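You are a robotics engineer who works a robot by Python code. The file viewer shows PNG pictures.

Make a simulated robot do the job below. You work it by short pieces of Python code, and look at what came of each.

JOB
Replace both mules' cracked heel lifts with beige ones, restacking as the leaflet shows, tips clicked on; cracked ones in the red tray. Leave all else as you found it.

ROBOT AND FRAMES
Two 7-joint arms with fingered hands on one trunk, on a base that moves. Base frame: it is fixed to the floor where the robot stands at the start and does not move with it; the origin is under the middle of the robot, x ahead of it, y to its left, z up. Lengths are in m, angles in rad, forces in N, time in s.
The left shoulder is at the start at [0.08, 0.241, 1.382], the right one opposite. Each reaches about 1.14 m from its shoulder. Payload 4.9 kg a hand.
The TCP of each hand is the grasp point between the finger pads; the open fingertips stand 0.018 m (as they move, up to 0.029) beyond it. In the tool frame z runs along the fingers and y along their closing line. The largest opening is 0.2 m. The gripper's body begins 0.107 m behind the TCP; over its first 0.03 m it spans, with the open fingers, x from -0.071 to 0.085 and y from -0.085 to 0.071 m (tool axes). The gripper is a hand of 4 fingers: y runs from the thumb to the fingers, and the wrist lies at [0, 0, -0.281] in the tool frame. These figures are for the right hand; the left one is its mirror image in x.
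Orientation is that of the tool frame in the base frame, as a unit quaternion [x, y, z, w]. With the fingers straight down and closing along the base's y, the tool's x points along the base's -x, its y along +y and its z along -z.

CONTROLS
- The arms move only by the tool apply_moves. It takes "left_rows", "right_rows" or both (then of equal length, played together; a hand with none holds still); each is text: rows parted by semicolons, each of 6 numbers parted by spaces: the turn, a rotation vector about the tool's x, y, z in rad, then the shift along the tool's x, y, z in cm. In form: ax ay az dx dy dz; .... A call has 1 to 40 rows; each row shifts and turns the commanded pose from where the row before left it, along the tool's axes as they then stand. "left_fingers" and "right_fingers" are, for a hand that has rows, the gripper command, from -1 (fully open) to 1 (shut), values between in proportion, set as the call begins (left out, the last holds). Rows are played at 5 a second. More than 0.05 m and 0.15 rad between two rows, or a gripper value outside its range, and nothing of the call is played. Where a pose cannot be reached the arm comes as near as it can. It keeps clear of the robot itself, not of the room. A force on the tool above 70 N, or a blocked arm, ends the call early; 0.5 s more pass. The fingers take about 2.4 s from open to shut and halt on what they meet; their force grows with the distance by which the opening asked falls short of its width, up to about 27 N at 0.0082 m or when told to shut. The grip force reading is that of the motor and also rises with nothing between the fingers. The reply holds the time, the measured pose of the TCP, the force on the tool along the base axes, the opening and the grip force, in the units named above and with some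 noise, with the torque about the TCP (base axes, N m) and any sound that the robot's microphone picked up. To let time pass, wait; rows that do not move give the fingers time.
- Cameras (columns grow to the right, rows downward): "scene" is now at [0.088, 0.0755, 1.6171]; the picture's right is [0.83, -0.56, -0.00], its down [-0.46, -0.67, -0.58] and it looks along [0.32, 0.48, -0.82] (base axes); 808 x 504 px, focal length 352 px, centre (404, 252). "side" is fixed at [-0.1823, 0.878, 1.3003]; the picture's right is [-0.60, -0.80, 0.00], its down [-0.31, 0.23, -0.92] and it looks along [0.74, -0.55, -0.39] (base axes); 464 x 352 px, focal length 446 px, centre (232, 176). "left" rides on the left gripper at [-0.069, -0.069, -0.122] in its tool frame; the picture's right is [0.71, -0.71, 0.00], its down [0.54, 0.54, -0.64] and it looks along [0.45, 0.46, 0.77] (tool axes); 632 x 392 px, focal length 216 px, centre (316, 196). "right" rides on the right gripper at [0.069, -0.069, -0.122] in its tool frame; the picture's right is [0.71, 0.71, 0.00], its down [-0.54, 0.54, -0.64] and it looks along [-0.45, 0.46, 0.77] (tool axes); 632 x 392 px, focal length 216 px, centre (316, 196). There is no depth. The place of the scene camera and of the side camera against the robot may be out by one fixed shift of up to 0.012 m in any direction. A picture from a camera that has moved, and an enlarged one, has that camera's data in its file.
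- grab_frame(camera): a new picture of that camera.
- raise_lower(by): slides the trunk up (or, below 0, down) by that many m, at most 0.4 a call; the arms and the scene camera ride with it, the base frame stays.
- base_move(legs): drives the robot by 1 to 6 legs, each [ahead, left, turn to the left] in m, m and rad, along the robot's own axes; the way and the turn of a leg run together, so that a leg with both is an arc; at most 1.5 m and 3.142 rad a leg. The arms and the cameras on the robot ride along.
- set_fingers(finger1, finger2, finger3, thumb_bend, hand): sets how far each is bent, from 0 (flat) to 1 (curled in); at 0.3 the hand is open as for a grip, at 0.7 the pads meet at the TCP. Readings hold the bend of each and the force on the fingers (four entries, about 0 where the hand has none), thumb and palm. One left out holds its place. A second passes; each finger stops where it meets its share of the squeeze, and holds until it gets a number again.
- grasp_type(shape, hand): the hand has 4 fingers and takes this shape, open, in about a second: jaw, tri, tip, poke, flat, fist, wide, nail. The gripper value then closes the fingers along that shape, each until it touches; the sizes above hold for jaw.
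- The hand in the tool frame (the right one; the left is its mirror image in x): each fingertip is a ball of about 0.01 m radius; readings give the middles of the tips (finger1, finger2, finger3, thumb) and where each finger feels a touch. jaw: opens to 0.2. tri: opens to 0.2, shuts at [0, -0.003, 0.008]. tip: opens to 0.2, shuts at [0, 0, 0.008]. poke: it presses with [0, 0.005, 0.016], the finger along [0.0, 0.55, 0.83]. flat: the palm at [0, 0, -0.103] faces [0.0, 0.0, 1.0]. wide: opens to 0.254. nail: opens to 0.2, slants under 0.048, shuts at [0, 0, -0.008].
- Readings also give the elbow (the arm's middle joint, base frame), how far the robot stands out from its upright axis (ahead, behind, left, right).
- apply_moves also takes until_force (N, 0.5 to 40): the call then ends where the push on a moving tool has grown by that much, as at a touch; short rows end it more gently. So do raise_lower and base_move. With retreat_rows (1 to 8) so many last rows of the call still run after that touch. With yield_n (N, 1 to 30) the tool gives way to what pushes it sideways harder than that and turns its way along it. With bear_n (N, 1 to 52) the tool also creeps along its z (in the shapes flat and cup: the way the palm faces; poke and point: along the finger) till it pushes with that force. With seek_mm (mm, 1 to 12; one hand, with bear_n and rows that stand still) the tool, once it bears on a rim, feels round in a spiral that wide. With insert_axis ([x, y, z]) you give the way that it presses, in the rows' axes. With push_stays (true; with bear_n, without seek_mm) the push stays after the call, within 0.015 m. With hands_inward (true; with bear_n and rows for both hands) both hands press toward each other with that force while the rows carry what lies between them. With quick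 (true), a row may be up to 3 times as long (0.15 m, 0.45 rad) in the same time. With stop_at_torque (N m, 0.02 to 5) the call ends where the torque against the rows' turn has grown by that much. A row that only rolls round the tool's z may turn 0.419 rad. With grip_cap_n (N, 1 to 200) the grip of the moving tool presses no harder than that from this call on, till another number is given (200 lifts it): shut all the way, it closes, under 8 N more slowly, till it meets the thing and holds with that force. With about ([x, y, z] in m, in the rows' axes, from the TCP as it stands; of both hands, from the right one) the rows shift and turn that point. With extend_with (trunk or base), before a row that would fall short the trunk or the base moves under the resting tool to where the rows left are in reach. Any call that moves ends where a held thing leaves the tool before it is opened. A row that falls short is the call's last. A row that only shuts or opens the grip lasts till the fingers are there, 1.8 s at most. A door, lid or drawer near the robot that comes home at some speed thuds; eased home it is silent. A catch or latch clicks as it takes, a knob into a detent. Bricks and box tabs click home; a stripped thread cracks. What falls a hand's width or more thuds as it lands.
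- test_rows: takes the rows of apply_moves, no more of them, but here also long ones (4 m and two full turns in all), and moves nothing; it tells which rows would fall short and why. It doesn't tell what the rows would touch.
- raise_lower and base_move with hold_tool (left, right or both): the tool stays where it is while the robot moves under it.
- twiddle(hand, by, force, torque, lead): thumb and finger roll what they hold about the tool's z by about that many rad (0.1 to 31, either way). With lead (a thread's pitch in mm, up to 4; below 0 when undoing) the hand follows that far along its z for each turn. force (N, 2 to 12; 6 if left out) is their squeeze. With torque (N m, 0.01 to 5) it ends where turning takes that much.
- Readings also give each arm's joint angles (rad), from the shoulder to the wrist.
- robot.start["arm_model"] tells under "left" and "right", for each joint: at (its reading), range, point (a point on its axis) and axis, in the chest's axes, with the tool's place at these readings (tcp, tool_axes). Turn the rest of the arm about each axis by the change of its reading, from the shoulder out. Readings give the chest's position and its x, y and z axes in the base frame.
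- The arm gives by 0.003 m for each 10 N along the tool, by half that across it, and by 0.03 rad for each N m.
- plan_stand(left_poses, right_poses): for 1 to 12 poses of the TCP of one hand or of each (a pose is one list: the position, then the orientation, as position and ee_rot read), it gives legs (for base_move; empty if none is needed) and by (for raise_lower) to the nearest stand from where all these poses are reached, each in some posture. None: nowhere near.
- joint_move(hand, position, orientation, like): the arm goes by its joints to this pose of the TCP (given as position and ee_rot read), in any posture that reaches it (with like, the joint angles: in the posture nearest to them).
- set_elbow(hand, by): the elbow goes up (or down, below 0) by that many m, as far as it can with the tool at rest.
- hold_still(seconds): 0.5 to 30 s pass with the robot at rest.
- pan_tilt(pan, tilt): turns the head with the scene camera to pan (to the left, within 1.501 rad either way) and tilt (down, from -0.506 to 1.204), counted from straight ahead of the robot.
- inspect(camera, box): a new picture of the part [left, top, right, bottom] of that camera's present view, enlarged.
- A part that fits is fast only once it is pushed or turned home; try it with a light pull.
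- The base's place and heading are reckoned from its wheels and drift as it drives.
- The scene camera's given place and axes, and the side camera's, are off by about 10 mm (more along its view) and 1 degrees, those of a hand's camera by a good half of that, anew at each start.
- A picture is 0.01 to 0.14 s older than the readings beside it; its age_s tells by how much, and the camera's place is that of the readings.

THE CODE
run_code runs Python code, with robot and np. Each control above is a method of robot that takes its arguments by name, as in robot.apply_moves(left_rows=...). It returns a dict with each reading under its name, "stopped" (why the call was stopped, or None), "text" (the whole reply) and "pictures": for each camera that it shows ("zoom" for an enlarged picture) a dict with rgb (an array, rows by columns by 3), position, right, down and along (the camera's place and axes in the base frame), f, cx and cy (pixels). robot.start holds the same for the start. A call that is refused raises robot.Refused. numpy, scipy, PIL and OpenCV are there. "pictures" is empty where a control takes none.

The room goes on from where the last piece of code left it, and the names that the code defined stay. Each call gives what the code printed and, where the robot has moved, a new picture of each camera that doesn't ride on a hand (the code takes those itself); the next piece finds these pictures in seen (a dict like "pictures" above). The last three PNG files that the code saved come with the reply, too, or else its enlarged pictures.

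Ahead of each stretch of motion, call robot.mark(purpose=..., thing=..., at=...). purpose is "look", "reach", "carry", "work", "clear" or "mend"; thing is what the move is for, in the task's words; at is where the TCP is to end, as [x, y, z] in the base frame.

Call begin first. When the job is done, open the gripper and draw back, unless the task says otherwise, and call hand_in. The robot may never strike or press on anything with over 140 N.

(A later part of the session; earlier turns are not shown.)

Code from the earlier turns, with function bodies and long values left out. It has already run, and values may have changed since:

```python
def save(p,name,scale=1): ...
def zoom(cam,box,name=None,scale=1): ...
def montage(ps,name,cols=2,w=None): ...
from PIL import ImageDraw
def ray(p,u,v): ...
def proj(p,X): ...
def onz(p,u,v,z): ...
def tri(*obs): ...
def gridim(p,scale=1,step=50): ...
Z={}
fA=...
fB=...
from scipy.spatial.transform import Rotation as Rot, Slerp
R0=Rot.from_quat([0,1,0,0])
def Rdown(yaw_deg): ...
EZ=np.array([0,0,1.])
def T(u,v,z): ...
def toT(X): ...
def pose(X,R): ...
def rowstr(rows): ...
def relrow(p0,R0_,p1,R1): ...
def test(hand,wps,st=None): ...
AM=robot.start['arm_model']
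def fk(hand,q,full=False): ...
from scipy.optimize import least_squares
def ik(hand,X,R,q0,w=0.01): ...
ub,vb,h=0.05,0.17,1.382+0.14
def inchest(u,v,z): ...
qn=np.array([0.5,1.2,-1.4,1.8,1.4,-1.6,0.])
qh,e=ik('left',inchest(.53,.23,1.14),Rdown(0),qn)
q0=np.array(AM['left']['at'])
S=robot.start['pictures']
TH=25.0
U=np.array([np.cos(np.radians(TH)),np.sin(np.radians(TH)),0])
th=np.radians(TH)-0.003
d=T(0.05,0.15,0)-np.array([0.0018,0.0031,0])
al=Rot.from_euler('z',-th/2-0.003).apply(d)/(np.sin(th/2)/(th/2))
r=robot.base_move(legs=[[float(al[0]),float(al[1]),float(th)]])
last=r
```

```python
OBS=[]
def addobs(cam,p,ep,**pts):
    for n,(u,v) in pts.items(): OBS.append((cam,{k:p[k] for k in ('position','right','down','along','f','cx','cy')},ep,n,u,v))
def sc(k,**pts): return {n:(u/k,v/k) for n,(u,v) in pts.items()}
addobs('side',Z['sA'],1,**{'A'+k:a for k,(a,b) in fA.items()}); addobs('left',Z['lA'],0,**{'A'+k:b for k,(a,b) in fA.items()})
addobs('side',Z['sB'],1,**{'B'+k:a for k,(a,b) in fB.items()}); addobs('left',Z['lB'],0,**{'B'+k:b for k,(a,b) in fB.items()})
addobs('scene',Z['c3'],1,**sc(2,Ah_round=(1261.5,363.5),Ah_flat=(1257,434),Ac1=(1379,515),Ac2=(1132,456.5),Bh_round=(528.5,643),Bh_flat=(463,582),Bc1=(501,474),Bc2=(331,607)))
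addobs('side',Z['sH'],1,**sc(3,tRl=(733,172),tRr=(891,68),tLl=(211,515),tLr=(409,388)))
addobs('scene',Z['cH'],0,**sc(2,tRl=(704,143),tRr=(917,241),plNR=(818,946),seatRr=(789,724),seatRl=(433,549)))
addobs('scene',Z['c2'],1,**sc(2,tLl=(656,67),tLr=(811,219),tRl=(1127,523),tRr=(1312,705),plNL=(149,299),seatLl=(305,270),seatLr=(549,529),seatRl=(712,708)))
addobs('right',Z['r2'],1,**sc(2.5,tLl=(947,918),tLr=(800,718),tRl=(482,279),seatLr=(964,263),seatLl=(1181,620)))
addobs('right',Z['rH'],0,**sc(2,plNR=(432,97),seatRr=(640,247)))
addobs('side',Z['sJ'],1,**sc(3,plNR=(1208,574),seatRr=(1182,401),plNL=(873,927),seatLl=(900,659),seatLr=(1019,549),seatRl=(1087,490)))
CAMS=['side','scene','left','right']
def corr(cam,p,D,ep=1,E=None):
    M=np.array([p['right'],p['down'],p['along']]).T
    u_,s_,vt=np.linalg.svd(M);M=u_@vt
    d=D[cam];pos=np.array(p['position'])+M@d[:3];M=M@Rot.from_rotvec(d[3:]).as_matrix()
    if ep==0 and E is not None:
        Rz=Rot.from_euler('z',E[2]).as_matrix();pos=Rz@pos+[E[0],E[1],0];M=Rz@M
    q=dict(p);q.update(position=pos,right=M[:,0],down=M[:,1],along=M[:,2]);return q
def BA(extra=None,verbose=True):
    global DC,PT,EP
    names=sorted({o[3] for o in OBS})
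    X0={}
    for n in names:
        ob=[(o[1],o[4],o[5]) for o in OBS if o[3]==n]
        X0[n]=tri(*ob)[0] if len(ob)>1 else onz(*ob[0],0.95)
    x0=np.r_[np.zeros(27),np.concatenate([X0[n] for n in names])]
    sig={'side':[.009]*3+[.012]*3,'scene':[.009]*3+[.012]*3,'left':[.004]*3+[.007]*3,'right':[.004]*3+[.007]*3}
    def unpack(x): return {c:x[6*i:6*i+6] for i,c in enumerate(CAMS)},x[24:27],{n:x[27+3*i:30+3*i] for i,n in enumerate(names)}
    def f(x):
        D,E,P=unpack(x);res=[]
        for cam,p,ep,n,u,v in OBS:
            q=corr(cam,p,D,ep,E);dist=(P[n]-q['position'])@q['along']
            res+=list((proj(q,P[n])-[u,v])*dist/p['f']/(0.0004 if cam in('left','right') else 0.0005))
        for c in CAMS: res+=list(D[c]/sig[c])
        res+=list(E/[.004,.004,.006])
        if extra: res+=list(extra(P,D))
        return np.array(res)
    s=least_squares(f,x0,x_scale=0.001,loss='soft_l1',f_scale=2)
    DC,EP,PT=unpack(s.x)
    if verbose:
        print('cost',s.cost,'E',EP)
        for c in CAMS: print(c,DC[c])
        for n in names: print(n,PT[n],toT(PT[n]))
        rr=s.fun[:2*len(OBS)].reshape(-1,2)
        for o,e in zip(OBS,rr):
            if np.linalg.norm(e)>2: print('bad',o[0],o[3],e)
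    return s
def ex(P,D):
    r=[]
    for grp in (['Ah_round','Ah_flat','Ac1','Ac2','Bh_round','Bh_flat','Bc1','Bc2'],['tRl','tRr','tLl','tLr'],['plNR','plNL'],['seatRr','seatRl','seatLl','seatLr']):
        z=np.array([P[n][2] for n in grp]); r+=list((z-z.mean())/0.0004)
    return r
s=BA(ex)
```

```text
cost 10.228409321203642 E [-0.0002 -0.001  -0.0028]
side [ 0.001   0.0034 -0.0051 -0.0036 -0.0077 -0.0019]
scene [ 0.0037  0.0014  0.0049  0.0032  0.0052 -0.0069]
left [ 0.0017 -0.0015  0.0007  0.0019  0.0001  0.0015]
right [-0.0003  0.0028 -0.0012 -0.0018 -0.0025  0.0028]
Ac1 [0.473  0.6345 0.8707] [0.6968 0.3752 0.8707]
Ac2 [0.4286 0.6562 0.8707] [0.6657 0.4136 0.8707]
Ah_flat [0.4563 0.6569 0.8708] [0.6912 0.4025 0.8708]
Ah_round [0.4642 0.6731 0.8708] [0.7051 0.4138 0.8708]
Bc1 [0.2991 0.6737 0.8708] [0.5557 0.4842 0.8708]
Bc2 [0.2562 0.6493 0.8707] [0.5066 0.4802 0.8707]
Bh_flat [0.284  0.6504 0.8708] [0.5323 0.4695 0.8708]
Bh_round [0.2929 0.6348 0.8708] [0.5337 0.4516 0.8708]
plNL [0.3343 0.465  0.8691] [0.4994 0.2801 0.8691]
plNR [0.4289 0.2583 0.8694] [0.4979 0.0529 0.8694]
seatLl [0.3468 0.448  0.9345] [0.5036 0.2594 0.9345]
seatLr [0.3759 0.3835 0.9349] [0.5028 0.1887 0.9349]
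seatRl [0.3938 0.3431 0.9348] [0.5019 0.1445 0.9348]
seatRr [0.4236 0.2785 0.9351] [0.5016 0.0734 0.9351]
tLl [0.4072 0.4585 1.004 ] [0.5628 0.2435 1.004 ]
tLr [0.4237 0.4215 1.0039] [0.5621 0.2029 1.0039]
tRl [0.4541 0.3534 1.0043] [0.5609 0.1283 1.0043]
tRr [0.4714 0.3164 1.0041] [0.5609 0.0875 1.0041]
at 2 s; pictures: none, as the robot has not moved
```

```python
def brief(r,hands=('left','right')):
    global last
    last=r
    print('t',r.get('clock'),'stopped:',r['stopped'])
    for h in hands:
        R=Rot.from_quat(r[h+'_ee_rot']); e=(R*R0.inv()).as_euler('zyx',degrees=True)
        print(h,'T',toT(r[h+'_position']),'yaw %.2f tilt %.2f %.2f'%(e[0]-TH,e[1],e[2]),'F',toT(r[h+'_wrist_force']).round(1),'w',r[h+'_grip_width'],'gf',r[h+'_grasp_force'],r[h+'_finger forces'])
        print('   q',r[h+'_joint angles'],'elbow',toT(r[h+'_elbow']))
    known=('clock','left_','right_','trunk','robot x','stands','chest','head')
    for l in r['text'].split('\n'):
        if not l.startswith(known): print('  >',l)
    print('chest',r['chest position'])
TH=24.6
U=np.array([np.cos(np.radians(TH)),np.sin(np.radians(TH)),0]);V=np.array([-U[1],U[0],0])
def cp(cam,p): return corr(cam,p,DC)
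q=cp('scene',Z['c2'])
for uv in [(566,175),(600,248),(655,288),(700,298),(590,135)]: print('L',toT(onz(q,uv[0]/2,uv[1]/2,1.004)))
for n in PT:
    if n[0] in 'tAB': print(n,toT(PT[n]))
robot.mark(purpose='reach',thing='the heel tips of the mules',at=[0.445,0.325,1.02])
r=robot.raise_lower(by=0.17,hold_tool='both'); brief(r)
robot.mark(purpose='look',thing='the mules in their jig',at=list(r['right_position']))
r=robot.pan_tilt(pan=0.05,tilt=1.05); brief(r)
```

```text
L [0.5253 0.2424 1.004 ]
L [0.5186 0.2279 1.004 ]
L [0.5213 0.2158 1.004 ]
L [0.5273 0.2092 1.004 ]
L [0.5367 0.2454 1.004 ]
Ac1 [0.6942 0.38   0.8707]
Ac2 [0.6628 0.4182 0.8707]
Ah_flat [0.6883 0.4073 0.8708]
Ah_round [0.7022 0.4187 0.8708]
Bc1 [0.5523 0.488  0.8708]
Bc2 [0.5032 0.4837 0.8707]
Bh_flat [0.529  0.4732 0.8708]
Bh_round [0.5305 0.4553 0.8708]
tLl [0.5611 0.2474 1.004 ]
tLr [0.5607 0.2068 1.0039]
tRl [0.56   0.1323 1.0043]
tRr [0.5603 0.0915 1.0041]
t 5.5 stopped: None
left T [0.5054 0.8613 1.1358] yaw -0.11 tilt 0.09 -0.14 F [0.6 0.1 0.4] w 0.2001 gf 0.0 [0.0, 0.1, 0.1, 0.0, 0.0, 0.0]
   q [0.051, 1.056, 1.396, 1.765, -1.082, -1.819, -0.136] elbow [0.5172 0.4519 1.3362]
right T [0.635  0.1726 1.2245] yaw -0.11 tilt -0.02 -0.11 F [0.3 0.4 0.4] w 0.2001 gf 0.1 [0.1, 0.1, 0.0, 0.0, 0.0, 0.0]
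   q [0.407, 1.223, -1.388, 1.906, 1.288, -1.85, -0.145] elbow [ 0.5297 -0.2217  1.4062]
chest [-0.015, 0.1636, 1.5511]
t 7.1 stopped: None
left T [0.5053 0.8613 1.136 ] yaw -0.11 tilt -0.02 -0.11 F [0.7 0.2 0. ] w 0.2001 gf 0.1 [0.0, 0.0, 0.0, 0.1, 0.0, 0.0]
   q [0.051, 1.058, 1.395, 1.765, -1.082, -1.819, -0.138] elbow [0.5172 0.4519 1.3362]
right T [0.6349 0.1728 1.2248] yaw -0.11 tilt -0.02 -0.11 F [-0.2 -0.1  0.2] w 0.2001 gf 0.1 [0.1, 0.1, 0.0, 0.1, 0.0, 0.0]
   q [0.407, 1.223, -1.386, 1.906, 1.288, -1.85, -0.143] elbow [ 0.5297 -0.2217  1.4062]
chest [-0.0149, 0.1636, 1.5511]
at 7 s; pictures: scene, side
```

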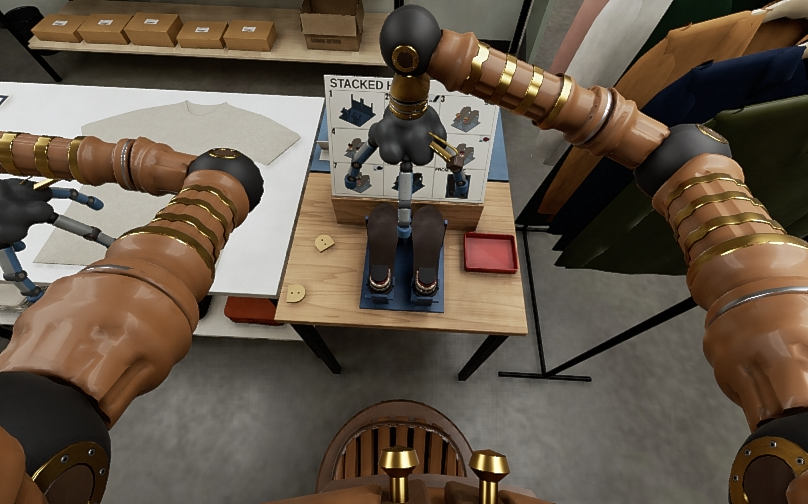

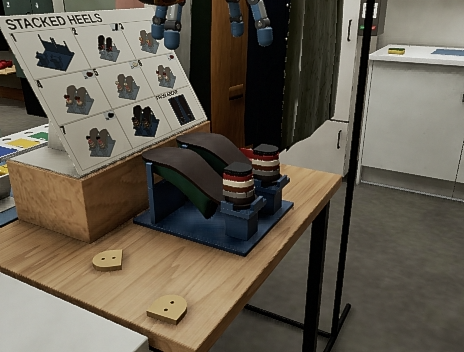

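```python
p=zoom('side',[0,0,215,180]); save(p,'a.png',3)
Z['c4']=zoom('scene',[270,170,540,340]); gridim(Z['c4'],2,25).save('b.png')
q=cp('side',Z['sJ'])
def onv(p,u,v,vv):
    o,d=ray(p,u,v); return toT(o+d*(vv-o@V)/(d@V))
for uv,hw in [((700,570),.029),((640,535),.029),((550,470),.031),((450,385),.036),((330,312),.041),((230,285),.036)]: print(onv(q,uv[0]/3,uv[1]/3,0.227+hw))
q=cp('side',Z['sH'])
for n,uv,hw in [('tiptop',(211,515),.0204),('redtop',(205,605),.0214),('creamtop',(200,703),.0224),('browntop',(196,798),.0234),('greytop',(191,893),.0244),('greybot',(192,979),.0244)]: print(n,onv(q,uv[0]/3,uv[1]/3,0.227+hw))
```

```text
[0.5633 0.256  0.9418]
[0.5814 0.256  0.9477]
[0.6076 0.258  0.9615]
[0.6349 0.263  0.9821]
[0.669 0.268 0.998]
[0.7063 0.263  0.9971]
tiptop [0.5609 0.2474 1.004 ]
redtop [0.5611 0.2484 0.9947]
creamtop [0.5612 0.2494 0.9845]
browntop [0.5612 0.2504 0.9745]
greytop [0.5613 0.2514 0.9644]
greybot [0.5613 0.2514 0.9549]
at 7 s; pictures: a.png, b.png
```

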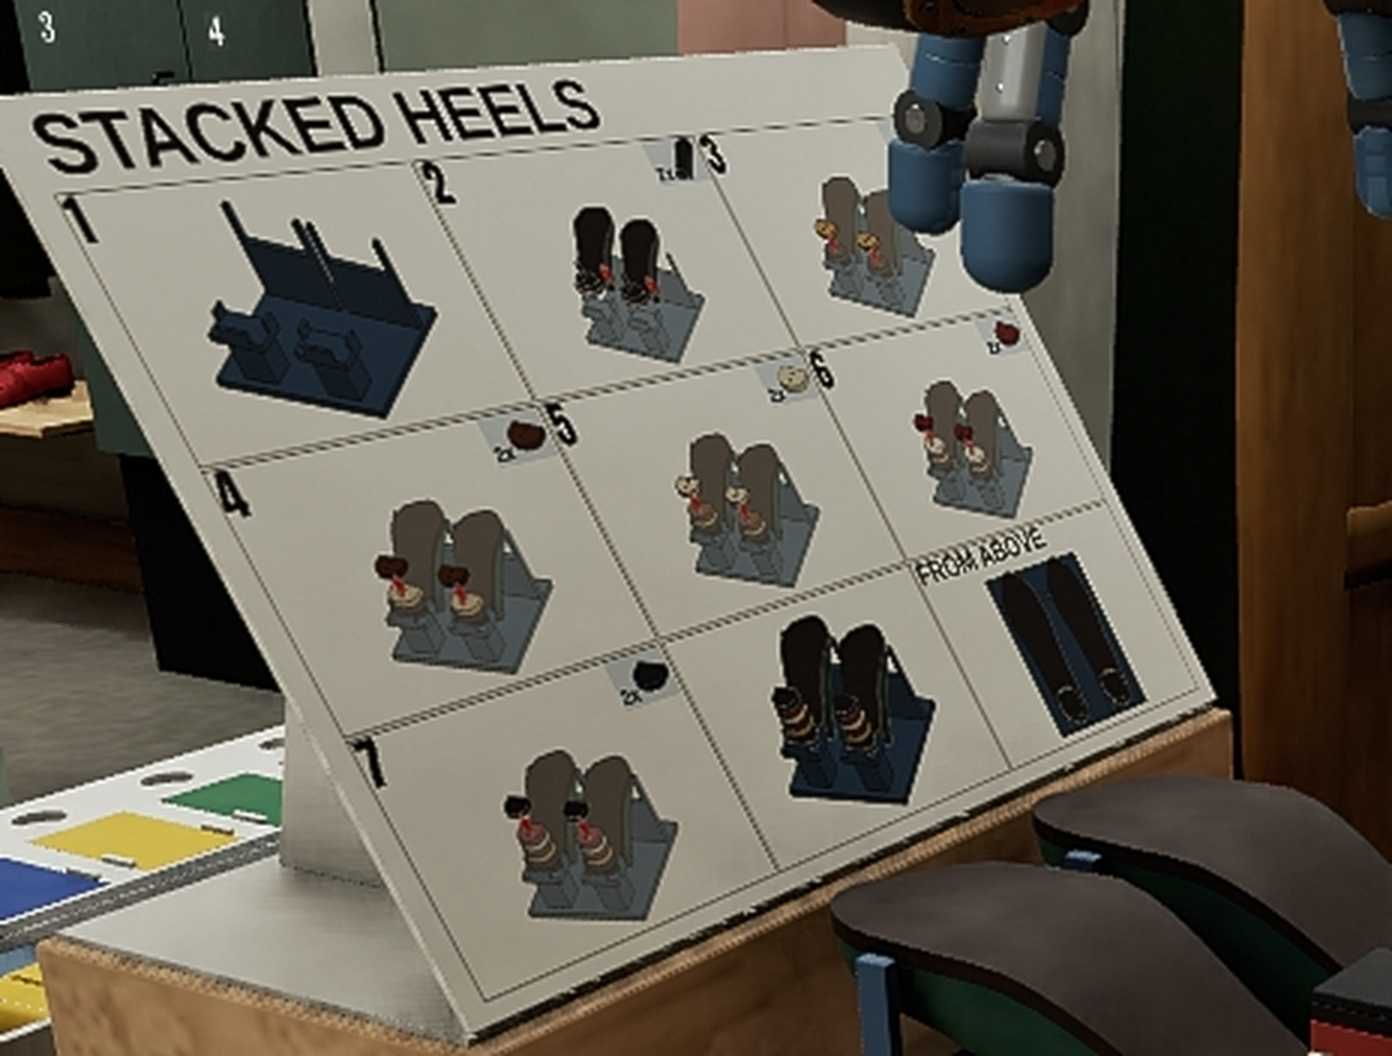

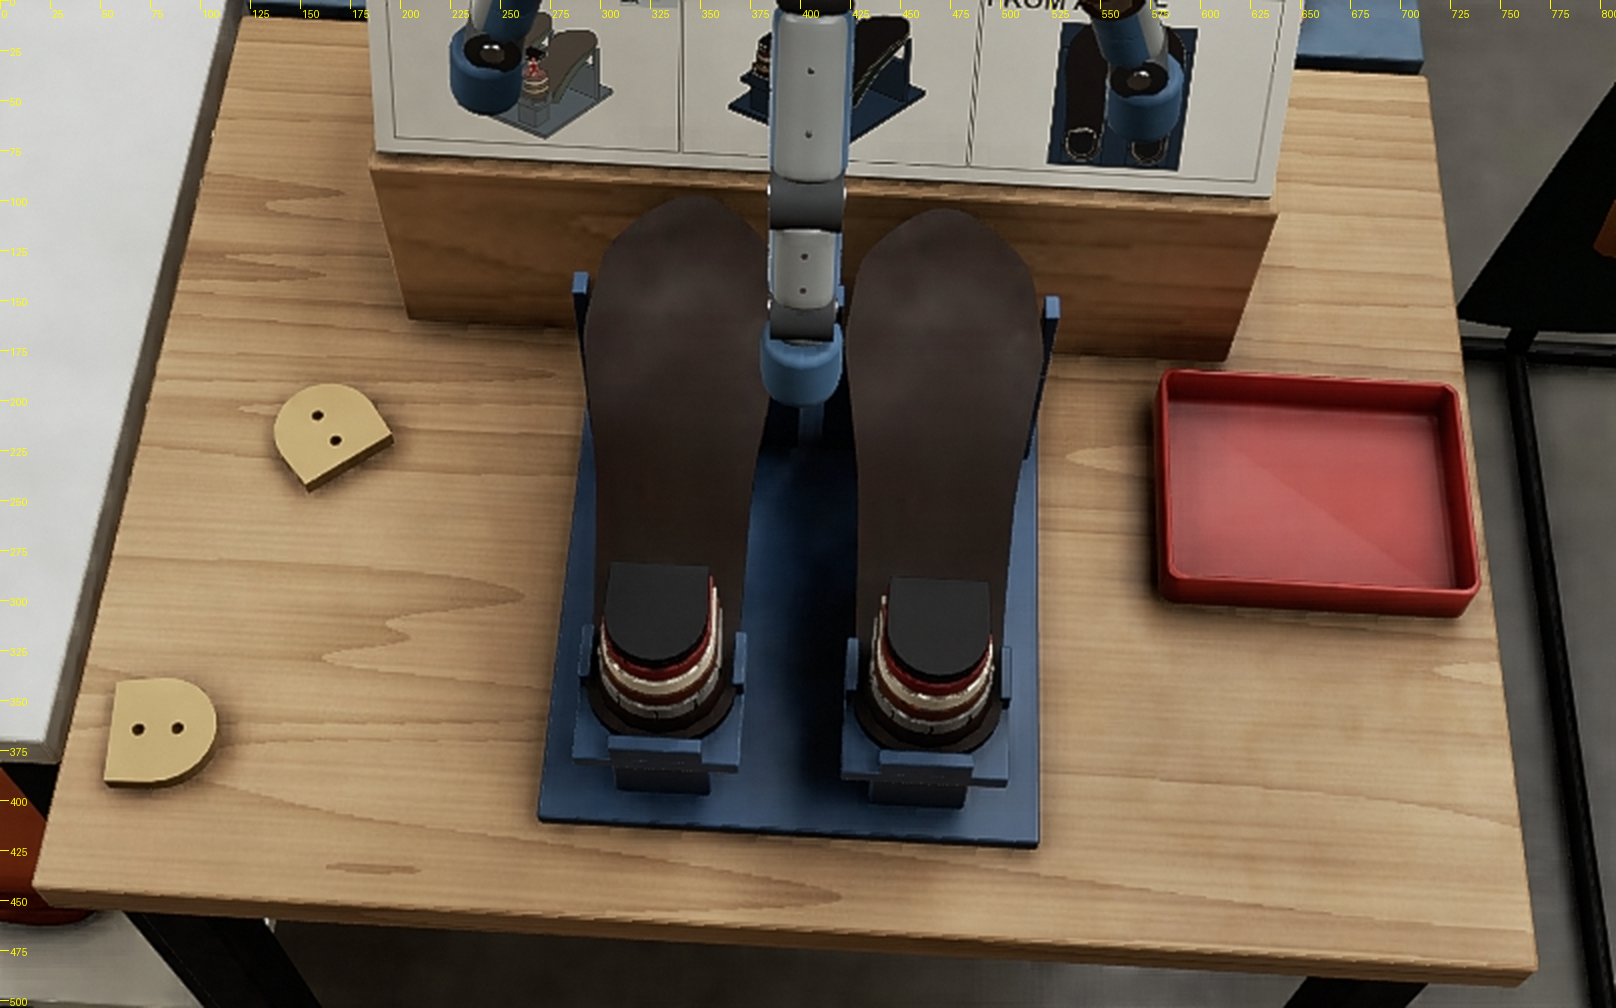

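```python
def RT(yaw): return Rdown(TH+yaw)
def meas(r,h): return np.array(r[h+'_position']),Rot.from_quat(r[h+'_ee_rot'])
CMD={h:meas(last,h) for h in ('left','right')}
def densepath(p0,R_0,wps,blend=0.04):
    # wps: list of (base xyz, Rot); rounded-corner polyline
    P=[np.array(p0)]+[np.array(w[0]) for w in wps];Rs=[R_0]+[w[1] for w in wps]
    rv=[np.zeros(3)]
    for a,b in zip(Rs[:-1],Rs[1:]): rv.append(rv[-1]+(b*a.inv()).as_rotvec())
    X=[np.r_[p,v*0.3] for p,v in zip(P,rv)]
    pts=[X[0]]
    for i in range(1,len(X)-1):
        a,b,c=X[i-1],X[i],X[i+1];la=np.linalg.norm(b-a);lc=np.linalg.norm(c-b)
        if la<1e-6 or lc<1e-6: continue
        bl=blend[i-1] if isinstance(blend,(list,tuple)) else blend
        s=b+(a-b)*min(bl/la,0.5);e=b+(c-b)*min(bl/lc,0.5)
        for t in np.linspace(0,1,12): pts.append((1-t)**2*s+2*t*(1-t)*b+t*t*e)
    pts.append(X[-1]);pts=np.array(pts)
    L=np.r_[0,np.cumsum(np.linalg.norm(np.diff(pts,axis=0),axis=1))]
    return pts,L,Rs[-1]
def nrows(Ltot,step): return max(2,int(np.ceil(Ltot/step*1.0+2)))
def mkrows(h,wps,step=0.04,n=None,blend=0.04,ramp=2.5):
    p0,R_0=CMD[h];pts,L,Rend=densepath(p0,R_0,wps,blend)
    n=n or nrows(L[-1],step)
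    w=np.array([min(1,(i+0.6)/ramp,(n-i-0.4)/ramp) for i in range(n)]);s=np.cumsum(w)/w.sum()*L[-1]
    poses=[]
    for k,si in enumerate(s):
        x=np.array([np.interp(si,L,pts[:,j]) for j in range(6)])
        poses.append((x[:3],Rot.from_rotvec(x[3:]/0.3)*R_0 if k<n-1 else Rend))
    return poses
def torows(h,poses):
    p,R=CMD[h];rows=[]
    for q,Q in poses: rows.append(relrow(p,R,q,Q));p,R=q,Q
    return rows
def W(u,v,z,yaw=0): return (T(u,v,z),RT(yaw))
def gv(w): return float(np.clip(1-w/0.1,-1,1))
def play(left=None,right=None,lf=None,rf=None,test=False,quiet=False,**kw):
    ps={'left':left,'right':right};n=max(len(p) for p in ps.values() if p)
    args={}
    for h,p in ps.items():
        if p:
            p=list(p)+[p[-1]]*(n-len(p));ps[h]=p
            args[h+'_rows']=rowstr(torows(h,p))
    if test: return robot.test_rows(**args)['text']
    if lf is not None: args['left_fingers']=lf
    if rf is not None: args['right_fingers']=rf
    r=robot.apply_moves(**args,**kw)
    for h,p in ps.items():
        if p:
            CMD[h]=meas(r,h) if (r['stopped'] or 'bear_n' in kw) else p[-1]
            if not quiet: print(h,'cmd-meas',(toT(CMD[h][0])-toT(r[h+'_position']))*1000)
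    global last; last=r
    if not quiet: brief(r,[h for h in ps if ps[h]])
    return r
def stay(h,n=1): return [CMD[h]]*n
def mark(purpose,thing,u,v,z): robot.mark(purpose=purpose,thing=thing,at=[round(float(x),4) for x in T(u,v,z)])
path=mkrows('right',[W(0.540,0.112,1.10),W(0.540,0.112,1.05)],step=0.035,blend=0.05)
print(play(right=path,test=True))
mark('reach','heel tip of the right mule',0.540,0.112,1.016)
r=play(right=path,rf=gv(0.066)); print(r['right_fingertips'],r['right_bend'])
Z['r3']=robot.grab_frame(camera='right')['pictures']['right']; save(Z['r3'],'a.png',2)
Z['s3']=zoom('side',[195,80,335,220]); gridim(Z['s3'],3,25).save('b.png')
```

```text
every row is in reach
right fingertips at the last pose, as now bent (base frame): [[0.344, 0.279, 1.044], [0.398, 0.423, 1.044], [0.542, 0.37, 1.043], [0.489, 0.224, 1.044]]
right cmd-meas [ 2.9173  0.4527 -1.5   ]
t 10.1 stopped: None
right T [0.5371 0.1115 1.0515] yaw -0.11 tilt -0.02 -0.11 F [-0.1 -0.5 -0.2] w 0.0657 gf 0.1 [0.0, 0.0, 0.1, 0.0, 0.0, 0.1]
   q [0.651, 1.124, -1.833, 2.096, 1.054, -1.587, -0.07] elbow [ 0.4679 -0.2975  1.3484]
  > right joints allow a turn about the tool's z of: [3.316, -3.142]
chest [-0.015, 0.1617, 1.5511]
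[[0.0419, -0.0001, 0.0077], [-0.0003, 0.0422, 0.0083], [-0.0421, 0.0006, 0.0079], [0.0002, -0.0434, 0.0075]] [0.57, 0.57, 0.57, 0.57]
at 10 s; pictures: scene, side, a.png, b.png
```

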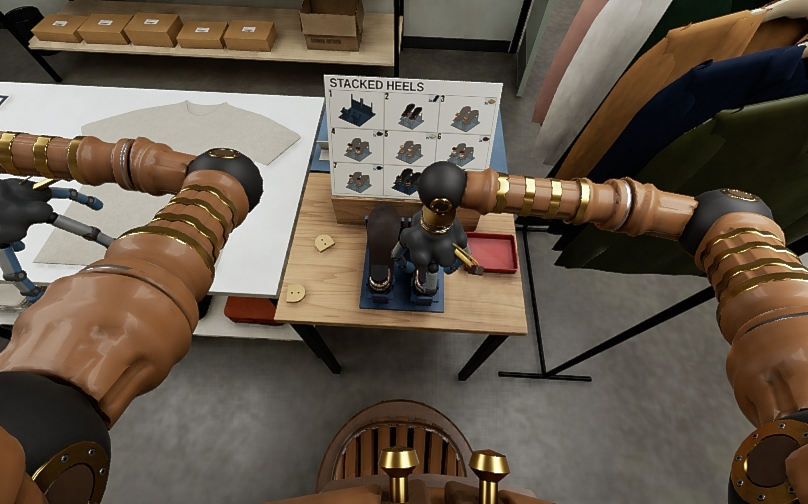

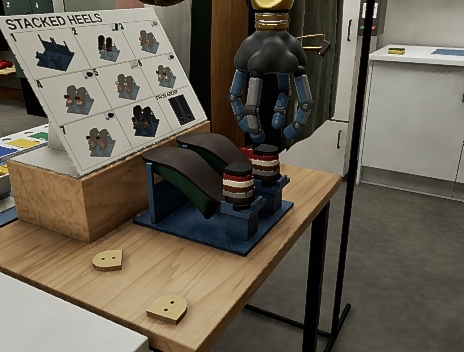

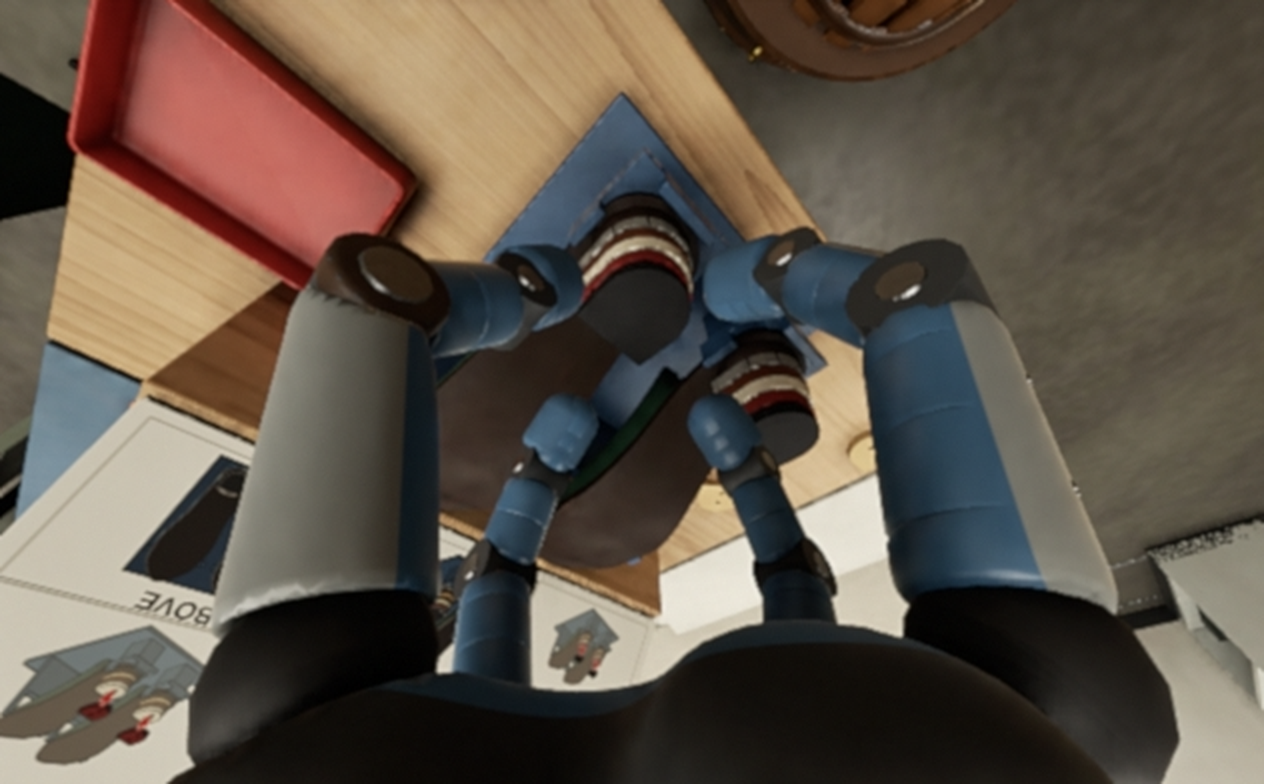

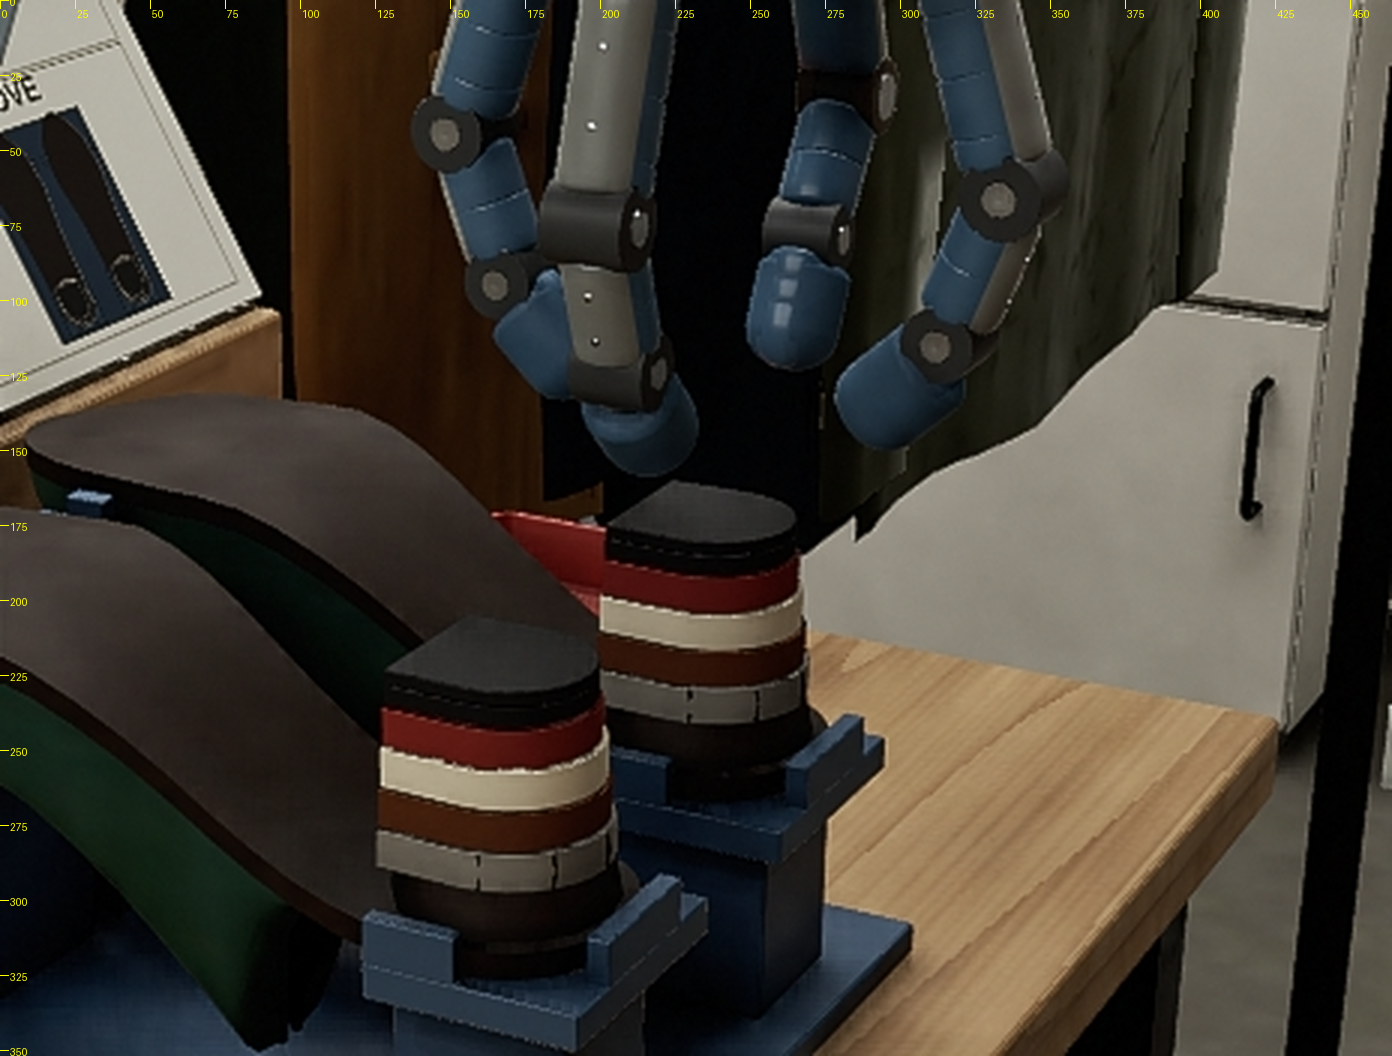

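```python
print(last['text'])
print({a:b for a,b in Z['r3'].items() if a!='rgb'})
Z['r4']=zoom('right',[270,35,430,240]); gridim(Z['r4'],2.5,25).save('a.png')
Z['r5']=zoom('right',[265,110,395,190]); gridim(Z['r5'],2.5,25).save('b.png')
q=cp('side',Z['s3']); p,R=meas(last,'right')
print([ (proj(q,p+R.apply(t))*3).round() for t in last['right_fingertips']], 0.01*q['f']/0.84*3)
```

```text
clock: 10.1
left_position: [0.1008, 0.994, 1.1349]
left_ee_rot: [-0.212, 0.977, -0.001, 0.0]
left_wrist_force: [-0.2, -0.6, -0.2]
left_ft_torque: [-0.01, 0.03, 0.02]
left_grip_width: 0.2001
left_grasp_force: 0.0
left_shape: jaw
left_bend: [0.3, 0.3, 0.3, 0.3]
left_finger forces: [0.0, 0.0, 0.1, 0.0, 0.1, 0.0]
left_fingertips: [[-0.1102, 0.0, 0.0084], [0.0002, 0.1098, 0.0078], [0.1098, -0.0005, 0.0087], [0.0006, -0.1099, 0.0079]]
left_joint angles: [0.052, 1.058, 1.395, 1.763, -1.082, -1.819, -0.138]
left_elbow: [0.2821, 0.6262, 1.3362]
right_position: [0.4419, 0.325, 1.0515]
right_ee_rot: [-0.212, 0.977, -0.001, 0.0]
right_wrist_force: [0.1, -0.5, -0.2]
right_ft_torque: [0.02, 0.01, 0.02]
right_grip_width: 0.0657
right_grasp_force: 0.1
right_shape: jaw
right_bend: [0.57, 0.57, 0.57, 0.57]
right_finger forces: [0.0, 0.0, 0.1, 0.0, 0.0, 0.1]
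right_fingertips: [[0.0419, -0.0001, 0.0077], [-0.0003, 0.0422, 0.0083], [-0.0421, 0.0006, 0.0079], [0.0002, -0.0434, 0.0075]]
right_joint angles: [0.651, 1.124, -1.833, 2.096, 1.054, -1.587, -0.07]
right_elbow: [0.5493, -0.0757, 1.3484]
right joints allow a turn about the tool's z of: [3.316, -3.142]
trunk travel left (down, up): [-0.57, 0.27]
robot x, y, heading: [-0.0189, 0.1579, 0.428]
stands out: [0.582, 0.3, 0.83, 0.52]
chest position: [-0.015, 0.1617, 1.5511]
chest axes: [[0.9102, 0.4141, -0.0044], [-0.4141, 0.9102, -0.001], [0.0036, 0.0027, 1.0]]
head pan, tilt: [0.051, 1.051]
{'position': array([0.4098, 0.2338, 1.1723]), 'right': array([-0.9364,  0.3509,  0.0003]), 'down': array([0.2693, 0.7183, 0.6414]), 'along': array([ 0.2249,  0.6007, -0.7672]), 'f': 216.2, 'cx': 316.0, 'cy': 196.0, 'age_s': 0.047}
[array([876., 394.]), array([653., 417.]), array([579., 350.]), array([793., 329.])] 40.010714285714286
at 10 s; pictures: a.png, b.png
```

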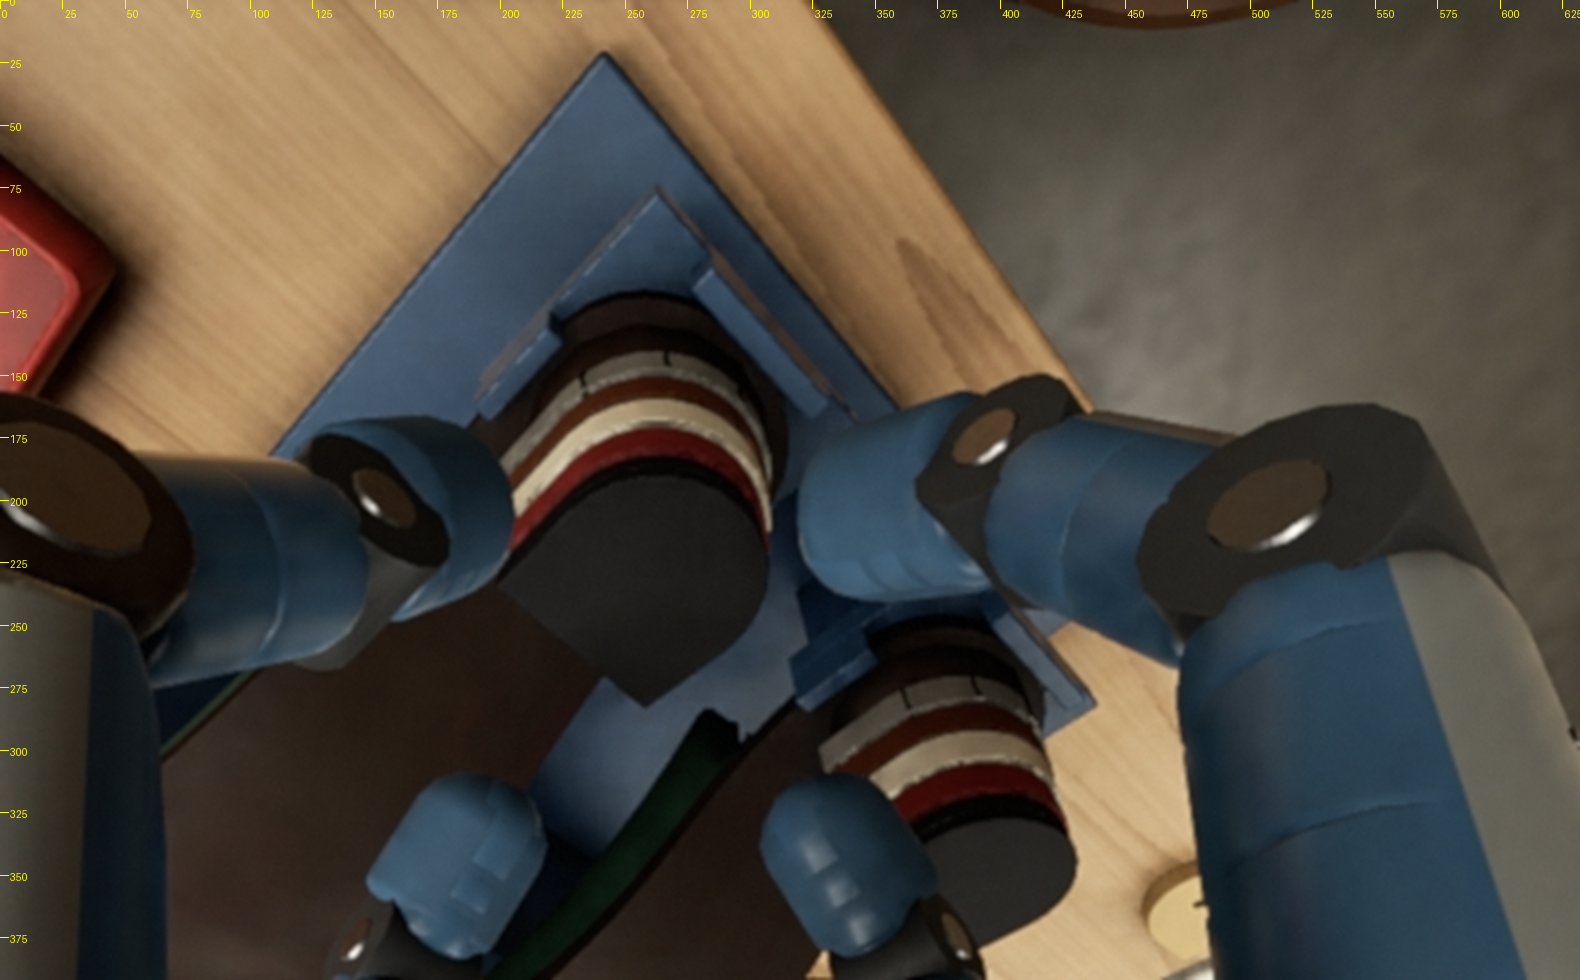

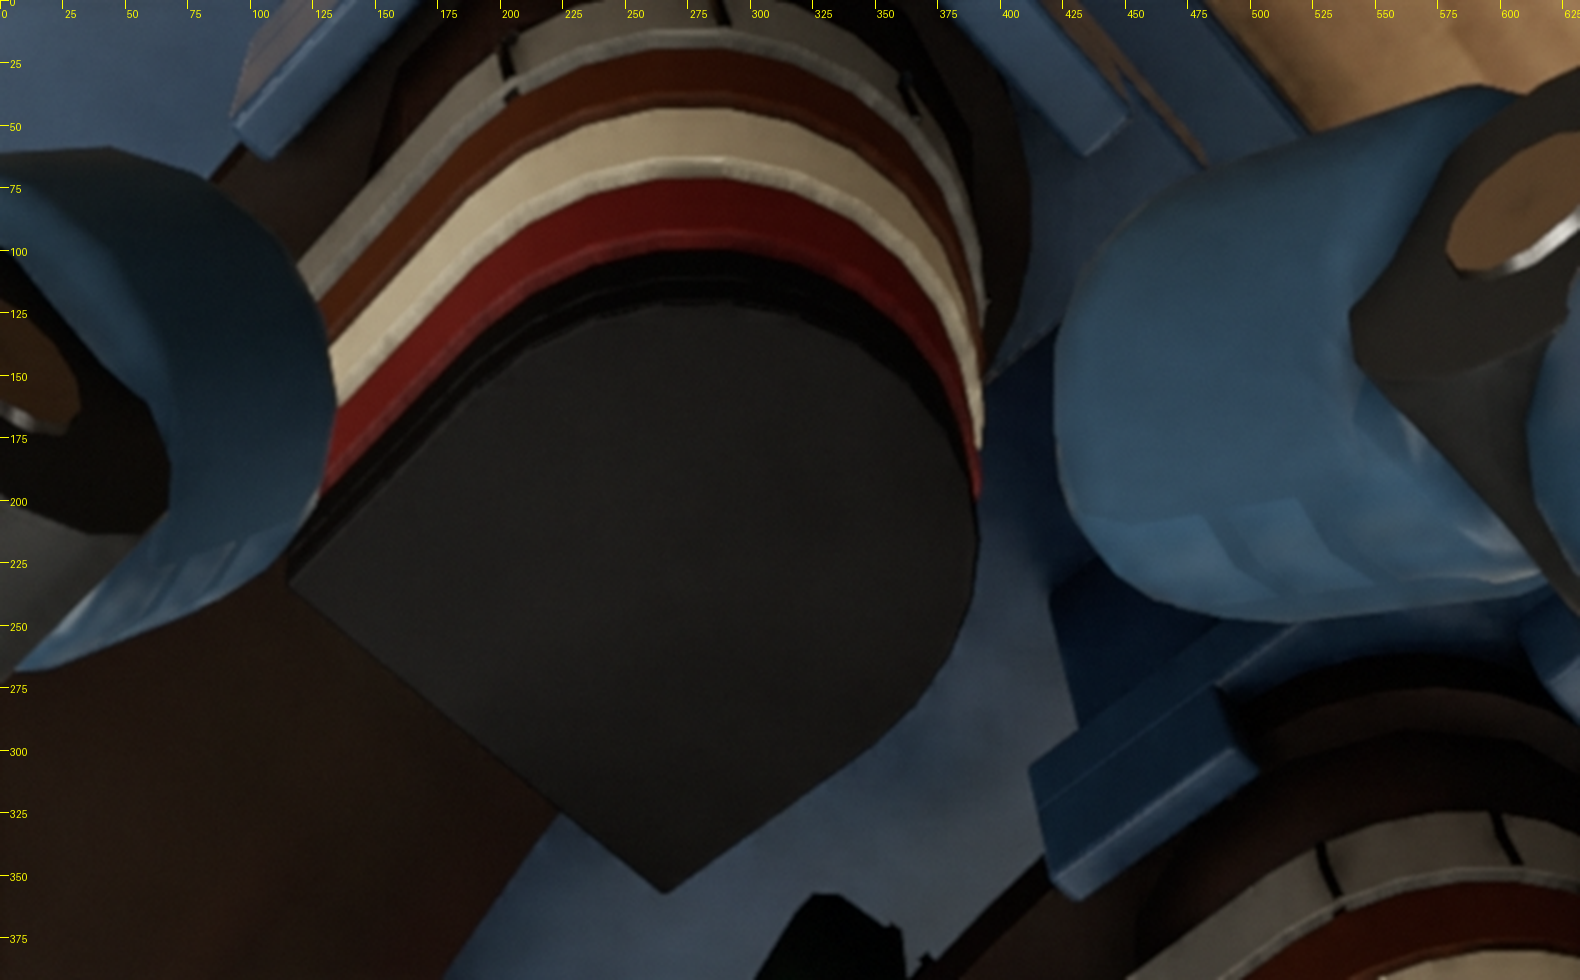

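```python
addobs('right',Z['r5'],1,**sc(2.5,tRr=(286,584),tRl=(665,894)))
addobs('right',Z['r4'],1,**sc(2.5,plNR=(604,58),seatRr=(658,194),seatLl=(1094,704)))
addobs('scene',Z['c4'],1,**sc(2,tLl=(611,563),tLr=(709,567),tRl=(891,576),tRr=(989,580),Ah_round=(317.5,415),Ah_flat=(335.5,440),Bh_round=(177.5,728),Bh_flat=(138,729)))
HOBS=[] # cam,p,tcp pos,R,key,(fingerdir),(side dir),u,v
ex_,ey_=np.array([1.,0,0]),np.array([0,1.,0])
def addh(cam,p,r,h,key,k,lst):
    pos,R=meas(r,h)
    for e,t,(u,v) in lst: HOBS.append((cam,{a:p[a] for a in ('position','right','down','along','f','cx','cy')},pos,R,key,e,t,u/k,v/k))
addh('right',Z['r4'],last,'right','d1',2.5,[(ex_,-ey_,(986,436)),(-ey_,ex_,(385,497)),(ey_,ex_,(958,941)),(-ex_,-ey_,(357,935))])
addh('side',Z['s3'],last,'right','d1',3,[(ex_,ey_,(935,347)),(ey_,ex_,(658,372)),(-ex_,ey_,(495,285)),(-ey_,ex_,(843,240))])
addh('right',Z['r4'],last,'right','m1',2.5,[(ex_,-ey_,(1270,505))])
addh('side',Z['s3'],last,'right','m1',3,[(ex_,ey_,(997,200)),(ey_,ex_,(640,229)),(-ex_,ey_,(444,133)),(-ey_,ex_,(886,93))])
def BA(extra=None,verbose=True,show=None):
    global DC,PT,EP,HP
    names=sorted({o[3] for o in OBS});hk=sorted({o[4] for o in HOBS})
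    X0={}
    for n in names:
        ob=[(o[1],o[4],o[5]) for o in OBS if o[3]==n]
        X0[n]=PT[n] if n in PT else (tri(*ob)[0] if len(ob)>1 else onz(*ob[0],0.95))
    N=len(names)
    x0=np.r_[np.concatenate([DC[c] for c in CAMS]),EP,np.concatenate([X0[n] for n in names]),np.tile([.06,.01,-.01],len(hk))]
    sig={'side':[.009]*3+[.012]*3,'scene':[.009]*3+[.012]*3,'left':[.004]*3+[.007]*3,'right':[.004]*3+[.007]*3}
    def unpack(x): return {c:x[6*i:6*i+6] for i,c in enumerate(CAMS)},x[24:27],{n:x[27+3*i:30+3*i] for i,n in enumerate(names)},{k:x[27+3*N+3*i:30+3*N+3*i] for i,k in enumerate(hk)}
    def f(x):
        D,E,P,H=unpack(x);res=[];cache={}
        def cc(cam,p,ep):
            key=(cam,tuple(p['position']),p['f'],p['cx'],p['cy'])
            if key not in cache: cache[key]=corr(cam,p,D,ep,E)
            return cache[key]
        for cam,p,ep,n,u,v in OBS:
            q=cc(cam,p,ep);dist=(P[n]-q['position'])@q['along']
            res+=list((proj(q,P[n])-[u,v])*dist/p['f']/(0.0005 if cam in('left','right','side') else 0.001))
        for cam,p,pos,R,k,e,t,u,v in HOBS:
            X=pos+R.apply(e*H[k][0]+t*H[k][1]+EZ*H[k][2]);q=cc(cam,p,1);dist=(X-q['position'])@q['along']
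            res+=list((proj(q,X)-[u,v])*dist/p['f']/0.0005)
        for c in CAMS: res+=list(D[c]/sig[c])
        res+=list(E/[.004,.004,.006])
        if extra: res+=list(extra(P,D))
        return np.array(res)
    s=least_squares(f,x0,x_scale=0.001,loss='soft_l1',f_scale=2)
    DC,EP,PT,HP=unpack(s.x)
    if verbose:
        print('cost',s.cost,'E',EP,HP)
        for c in CAMS: print(c,DC[c])
        for n in names:
            if show is None or n[0] in show: print(n,toT(PT[n]))
        rr=s.fun[:2*(len(OBS)+len(HOBS))].reshape(-1,2)
        for o,e in zip(OBS+HOBS,rr):
            if np.linalg.norm(e)>2: print('bad',o[0],o[3] if len(o)==6 else o[4:6],e)
    return s
s=BA(ex)
q=cp('right',Z['r5'])
pts=np.array([toT(onz(q,u/2.5,v/2.5,PT['tRr'][2])) for u,v in [(286,584),(665,894),(520,352),(610,315),(720,303),(820,322),(900,378),(955,455),(977,540),(962,630),(915,705),(860,757)]]);print(pts)
```

```text
cost 79.40263627321104 E [ 0.0002  0.0006 -0.0036] {'d1': array([ 0.0603,  0.0104, -0.0085]), 'm1': array([ 0.0752,  0.012 , -0.0473])}
side [ 0.0018  0.0007  0.0001 -0.0079 -0.0073 -0.0005]
scene [ 0.0004  0.0036  0.0088  0.0012  0.0118 -0.0101]
left [ 0.0036 -0.0039  0.0006  0.0049  0.0017  0.0016]
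right [-0.0042 -0.0001 -0.0019 -0.0054  0.003   0.0018]
Ac1 [0.6943 0.3771 0.8697]
Ac2 [0.663  0.4152 0.8697]
Ah_flat [0.6886 0.4042 0.8698]
Ah_round [0.7024 0.4156 0.8698]
Bc1 [0.5529 0.4848 0.8698]
Bc2 [0.5039 0.4804 0.8698]
Bh_flat [0.5295 0.4699 0.8698]
Bh_round [0.5311 0.4521 0.8698]
plNL [0.4979 0.2813 0.8678]
plNR [0.4969 0.0559 0.868 ]
seatLl [0.5022 0.2604 0.9332]
seatLr [0.5017 0.1897 0.9332]
seatRl [0.5009 0.1462 0.9332]
seatRr [0.5004 0.0765 0.9335]
tLl [0.5611 0.245  1.0022]
tLr [0.5609 0.2045 1.0021]
tRl [0.5601 0.1304 1.0024]
tRr [0.5599 0.0905 1.0024]
bad right tRl [-2.224  -1.0762]
bad scene tRr [-1.3247  1.7596]
bad right ('d1', array([1., 0., 0.])) [0.1246 2.6754]
bad right ('d1', array([-0., -1., -0.])) [ -4.1157 -10.9541]
bad right ('d1', array([-1., -0., -0.])) [1.7633 1.8777]
bad side ('d1', array([1., 0., 0.])) [-2.2005 -0.2116]
bad side ('d1', array([-0., -1., -0.])) [5.1534 6.998 ]
bad side ('m1', array([-0., -1., -0.])) [0.0163 3.3532]
[[0.5595 0.0912 1.0024]
 [0.5598 0.1317 1.0024]
 [0.5339 0.0909 1.0024]
 [0.5275 0.0934 1.0024]
 [0.5216 0.0982 1.0024]
 [0.5176 0.1041 1.0024]
 [0.5165 0.1112 1.0024]
 [0.5176 0.1185 1.0024]
 [0.521  0.1248 1.0024]
 [0.5267 0.1299 1.0024]
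 [0.5336 0.1324 1.0024]
 [0.5397 0.133  1.0024]]
at 10 s; pictures: none, as the robot has not moved
```

```python
HOBS=[o for o in HOBS if not np.allclose(o[5],-ey_)]
s=BA(ex,show='tAB')
q=cp('right',Z['r5'])
pts=np.array([toT(onz(q,u/2.5,v/2.5,PT['tRr'][2])) for u,v in [(286,584),(665,894),(520,352),(610,315),(720,303),(820,322),(900,378),(955,455),(977,540),(962,630),(915,705),(860,757)]]);print(pts)
```

```text
cost 26.77032065427546 E [ 0.0005  0.0006 -0.0035] {'d1': array([ 0.061 ,  0.0104, -0.0087]), 'm1': array([ 0.0752,  0.0117, -0.0475])}
side [ 0.0024  0.0037 -0.0006 -0.0041 -0.0083 -0.0016]
scene [-0.0002  0.0019  0.0089 -0.0007  0.0115 -0.0108]
left [ 0.0039 -0.0034  0.0008  0.0042  0.0021  0.0015]
right [-0.0039  0.0005 -0.0018 -0.0055  0.0047  0.0011]
Ac1 [0.6939 0.3777 0.8698]
Ac2 [0.6625 0.4158 0.8698]
Ah_flat [0.6881 0.4049 0.8698]
Ah_round [0.702  0.4163 0.8698]
Bc1 [0.5523 0.4854 0.8698]
Bc2 [0.5032 0.481  0.8698]
Bh_flat [0.5289 0.4706 0.8699]
Bh_round [0.5305 0.4527 0.8698]
tLl [0.5609 0.2458 1.0028]
tLr [0.5608 0.2052 1.0027]
tRl [0.56   0.1311 1.003 ]
tRr [0.5598 0.0912 1.0031]
bad right tRl [-2.2758 -0.8504]
bad scene tRr [-1.2197  1.5952]
[[0.5593 0.0919 1.0031]
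 [0.5596 0.1323 1.0031]
 [0.5338 0.0915 1.0031]
 [0.5274 0.094  1.0031]
 [0.5215 0.0988 1.0031]
 [0.5176 0.1047 1.0031]
 [0.5164 0.1117 1.0031]
 [0.5175 0.119  1.0031]
 [0.5208 0.1254 1.0031]
 [0.5266 0.1305 1.0031]
 [0.5334 0.133  1.0031]
 [0.5396 0.1336 1.0031]]
at 10 s; pictures: none, as the robot has not moved
```

```python
def sync(h): 
    CMD[h]=meas(last,h)
def syncpos(h):
    CMD[h]=(np.array(last[h+'_position']),CMD[h][1])
syncpos('right')
r=play(right=mkrows('right',[W(0.5383,0.1117,1.008)],step=0.015),rf=gv(0.056))
Z['s4']=zoom('side',[225,120,305,181]); q=cp('side',Z['s4']); p,R=meas(last,'right')
im=gridim(Z['s4'],3,25); d=ImageDraw.Draw(im)
for t in last['right_fingertips']:
    X=p+R.apply(t);c=proj(q,X)*3;rr=0.01*q['f']/((X-q['position'])@q['along'])*3
    d.ellipse([c[0]-rr,c[1]-rr,c[0]+rr,c[1]+rr],outline=(255,255,0))
im.save('a.png')
Z['r6']=zoom('right',[240,130,400,230]); gridim(Z['r6'],2.5,25).save('b.png')
print(last['right_fingertips'])
```

```text
right cmd-meas [-0.7261  0.7125  0.5   ]
t 11.6 stopped: None
right T [0.539  0.111  1.0075] yaw -0.11 tilt -0.02 -0.11 F [-1.  -0.7 -0.1] w 0.0562 gf 0.1 [0.1, 0.0, 0.1, 0.1, 0.0, 0.1]
   q [0.658, 1.08, -1.894, 2.035, 0.991, -1.532, -0.101] elbow [ 0.4583 -0.2972  1.3262]
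  > right joints allow a turn about the tool's z of: [3.665, -3.142]
chest [-0.015, 0.1617, 1.5511]
[[0.0367, -0.0004, 0.0085], [-0.0002, 0.0378, 0.0084], [-0.0366, 0.0002, 0.0085], [-0.0002, -0.0367, 0.0077]]
at 12 s; pictures: scene, side, a.png, b.png
```

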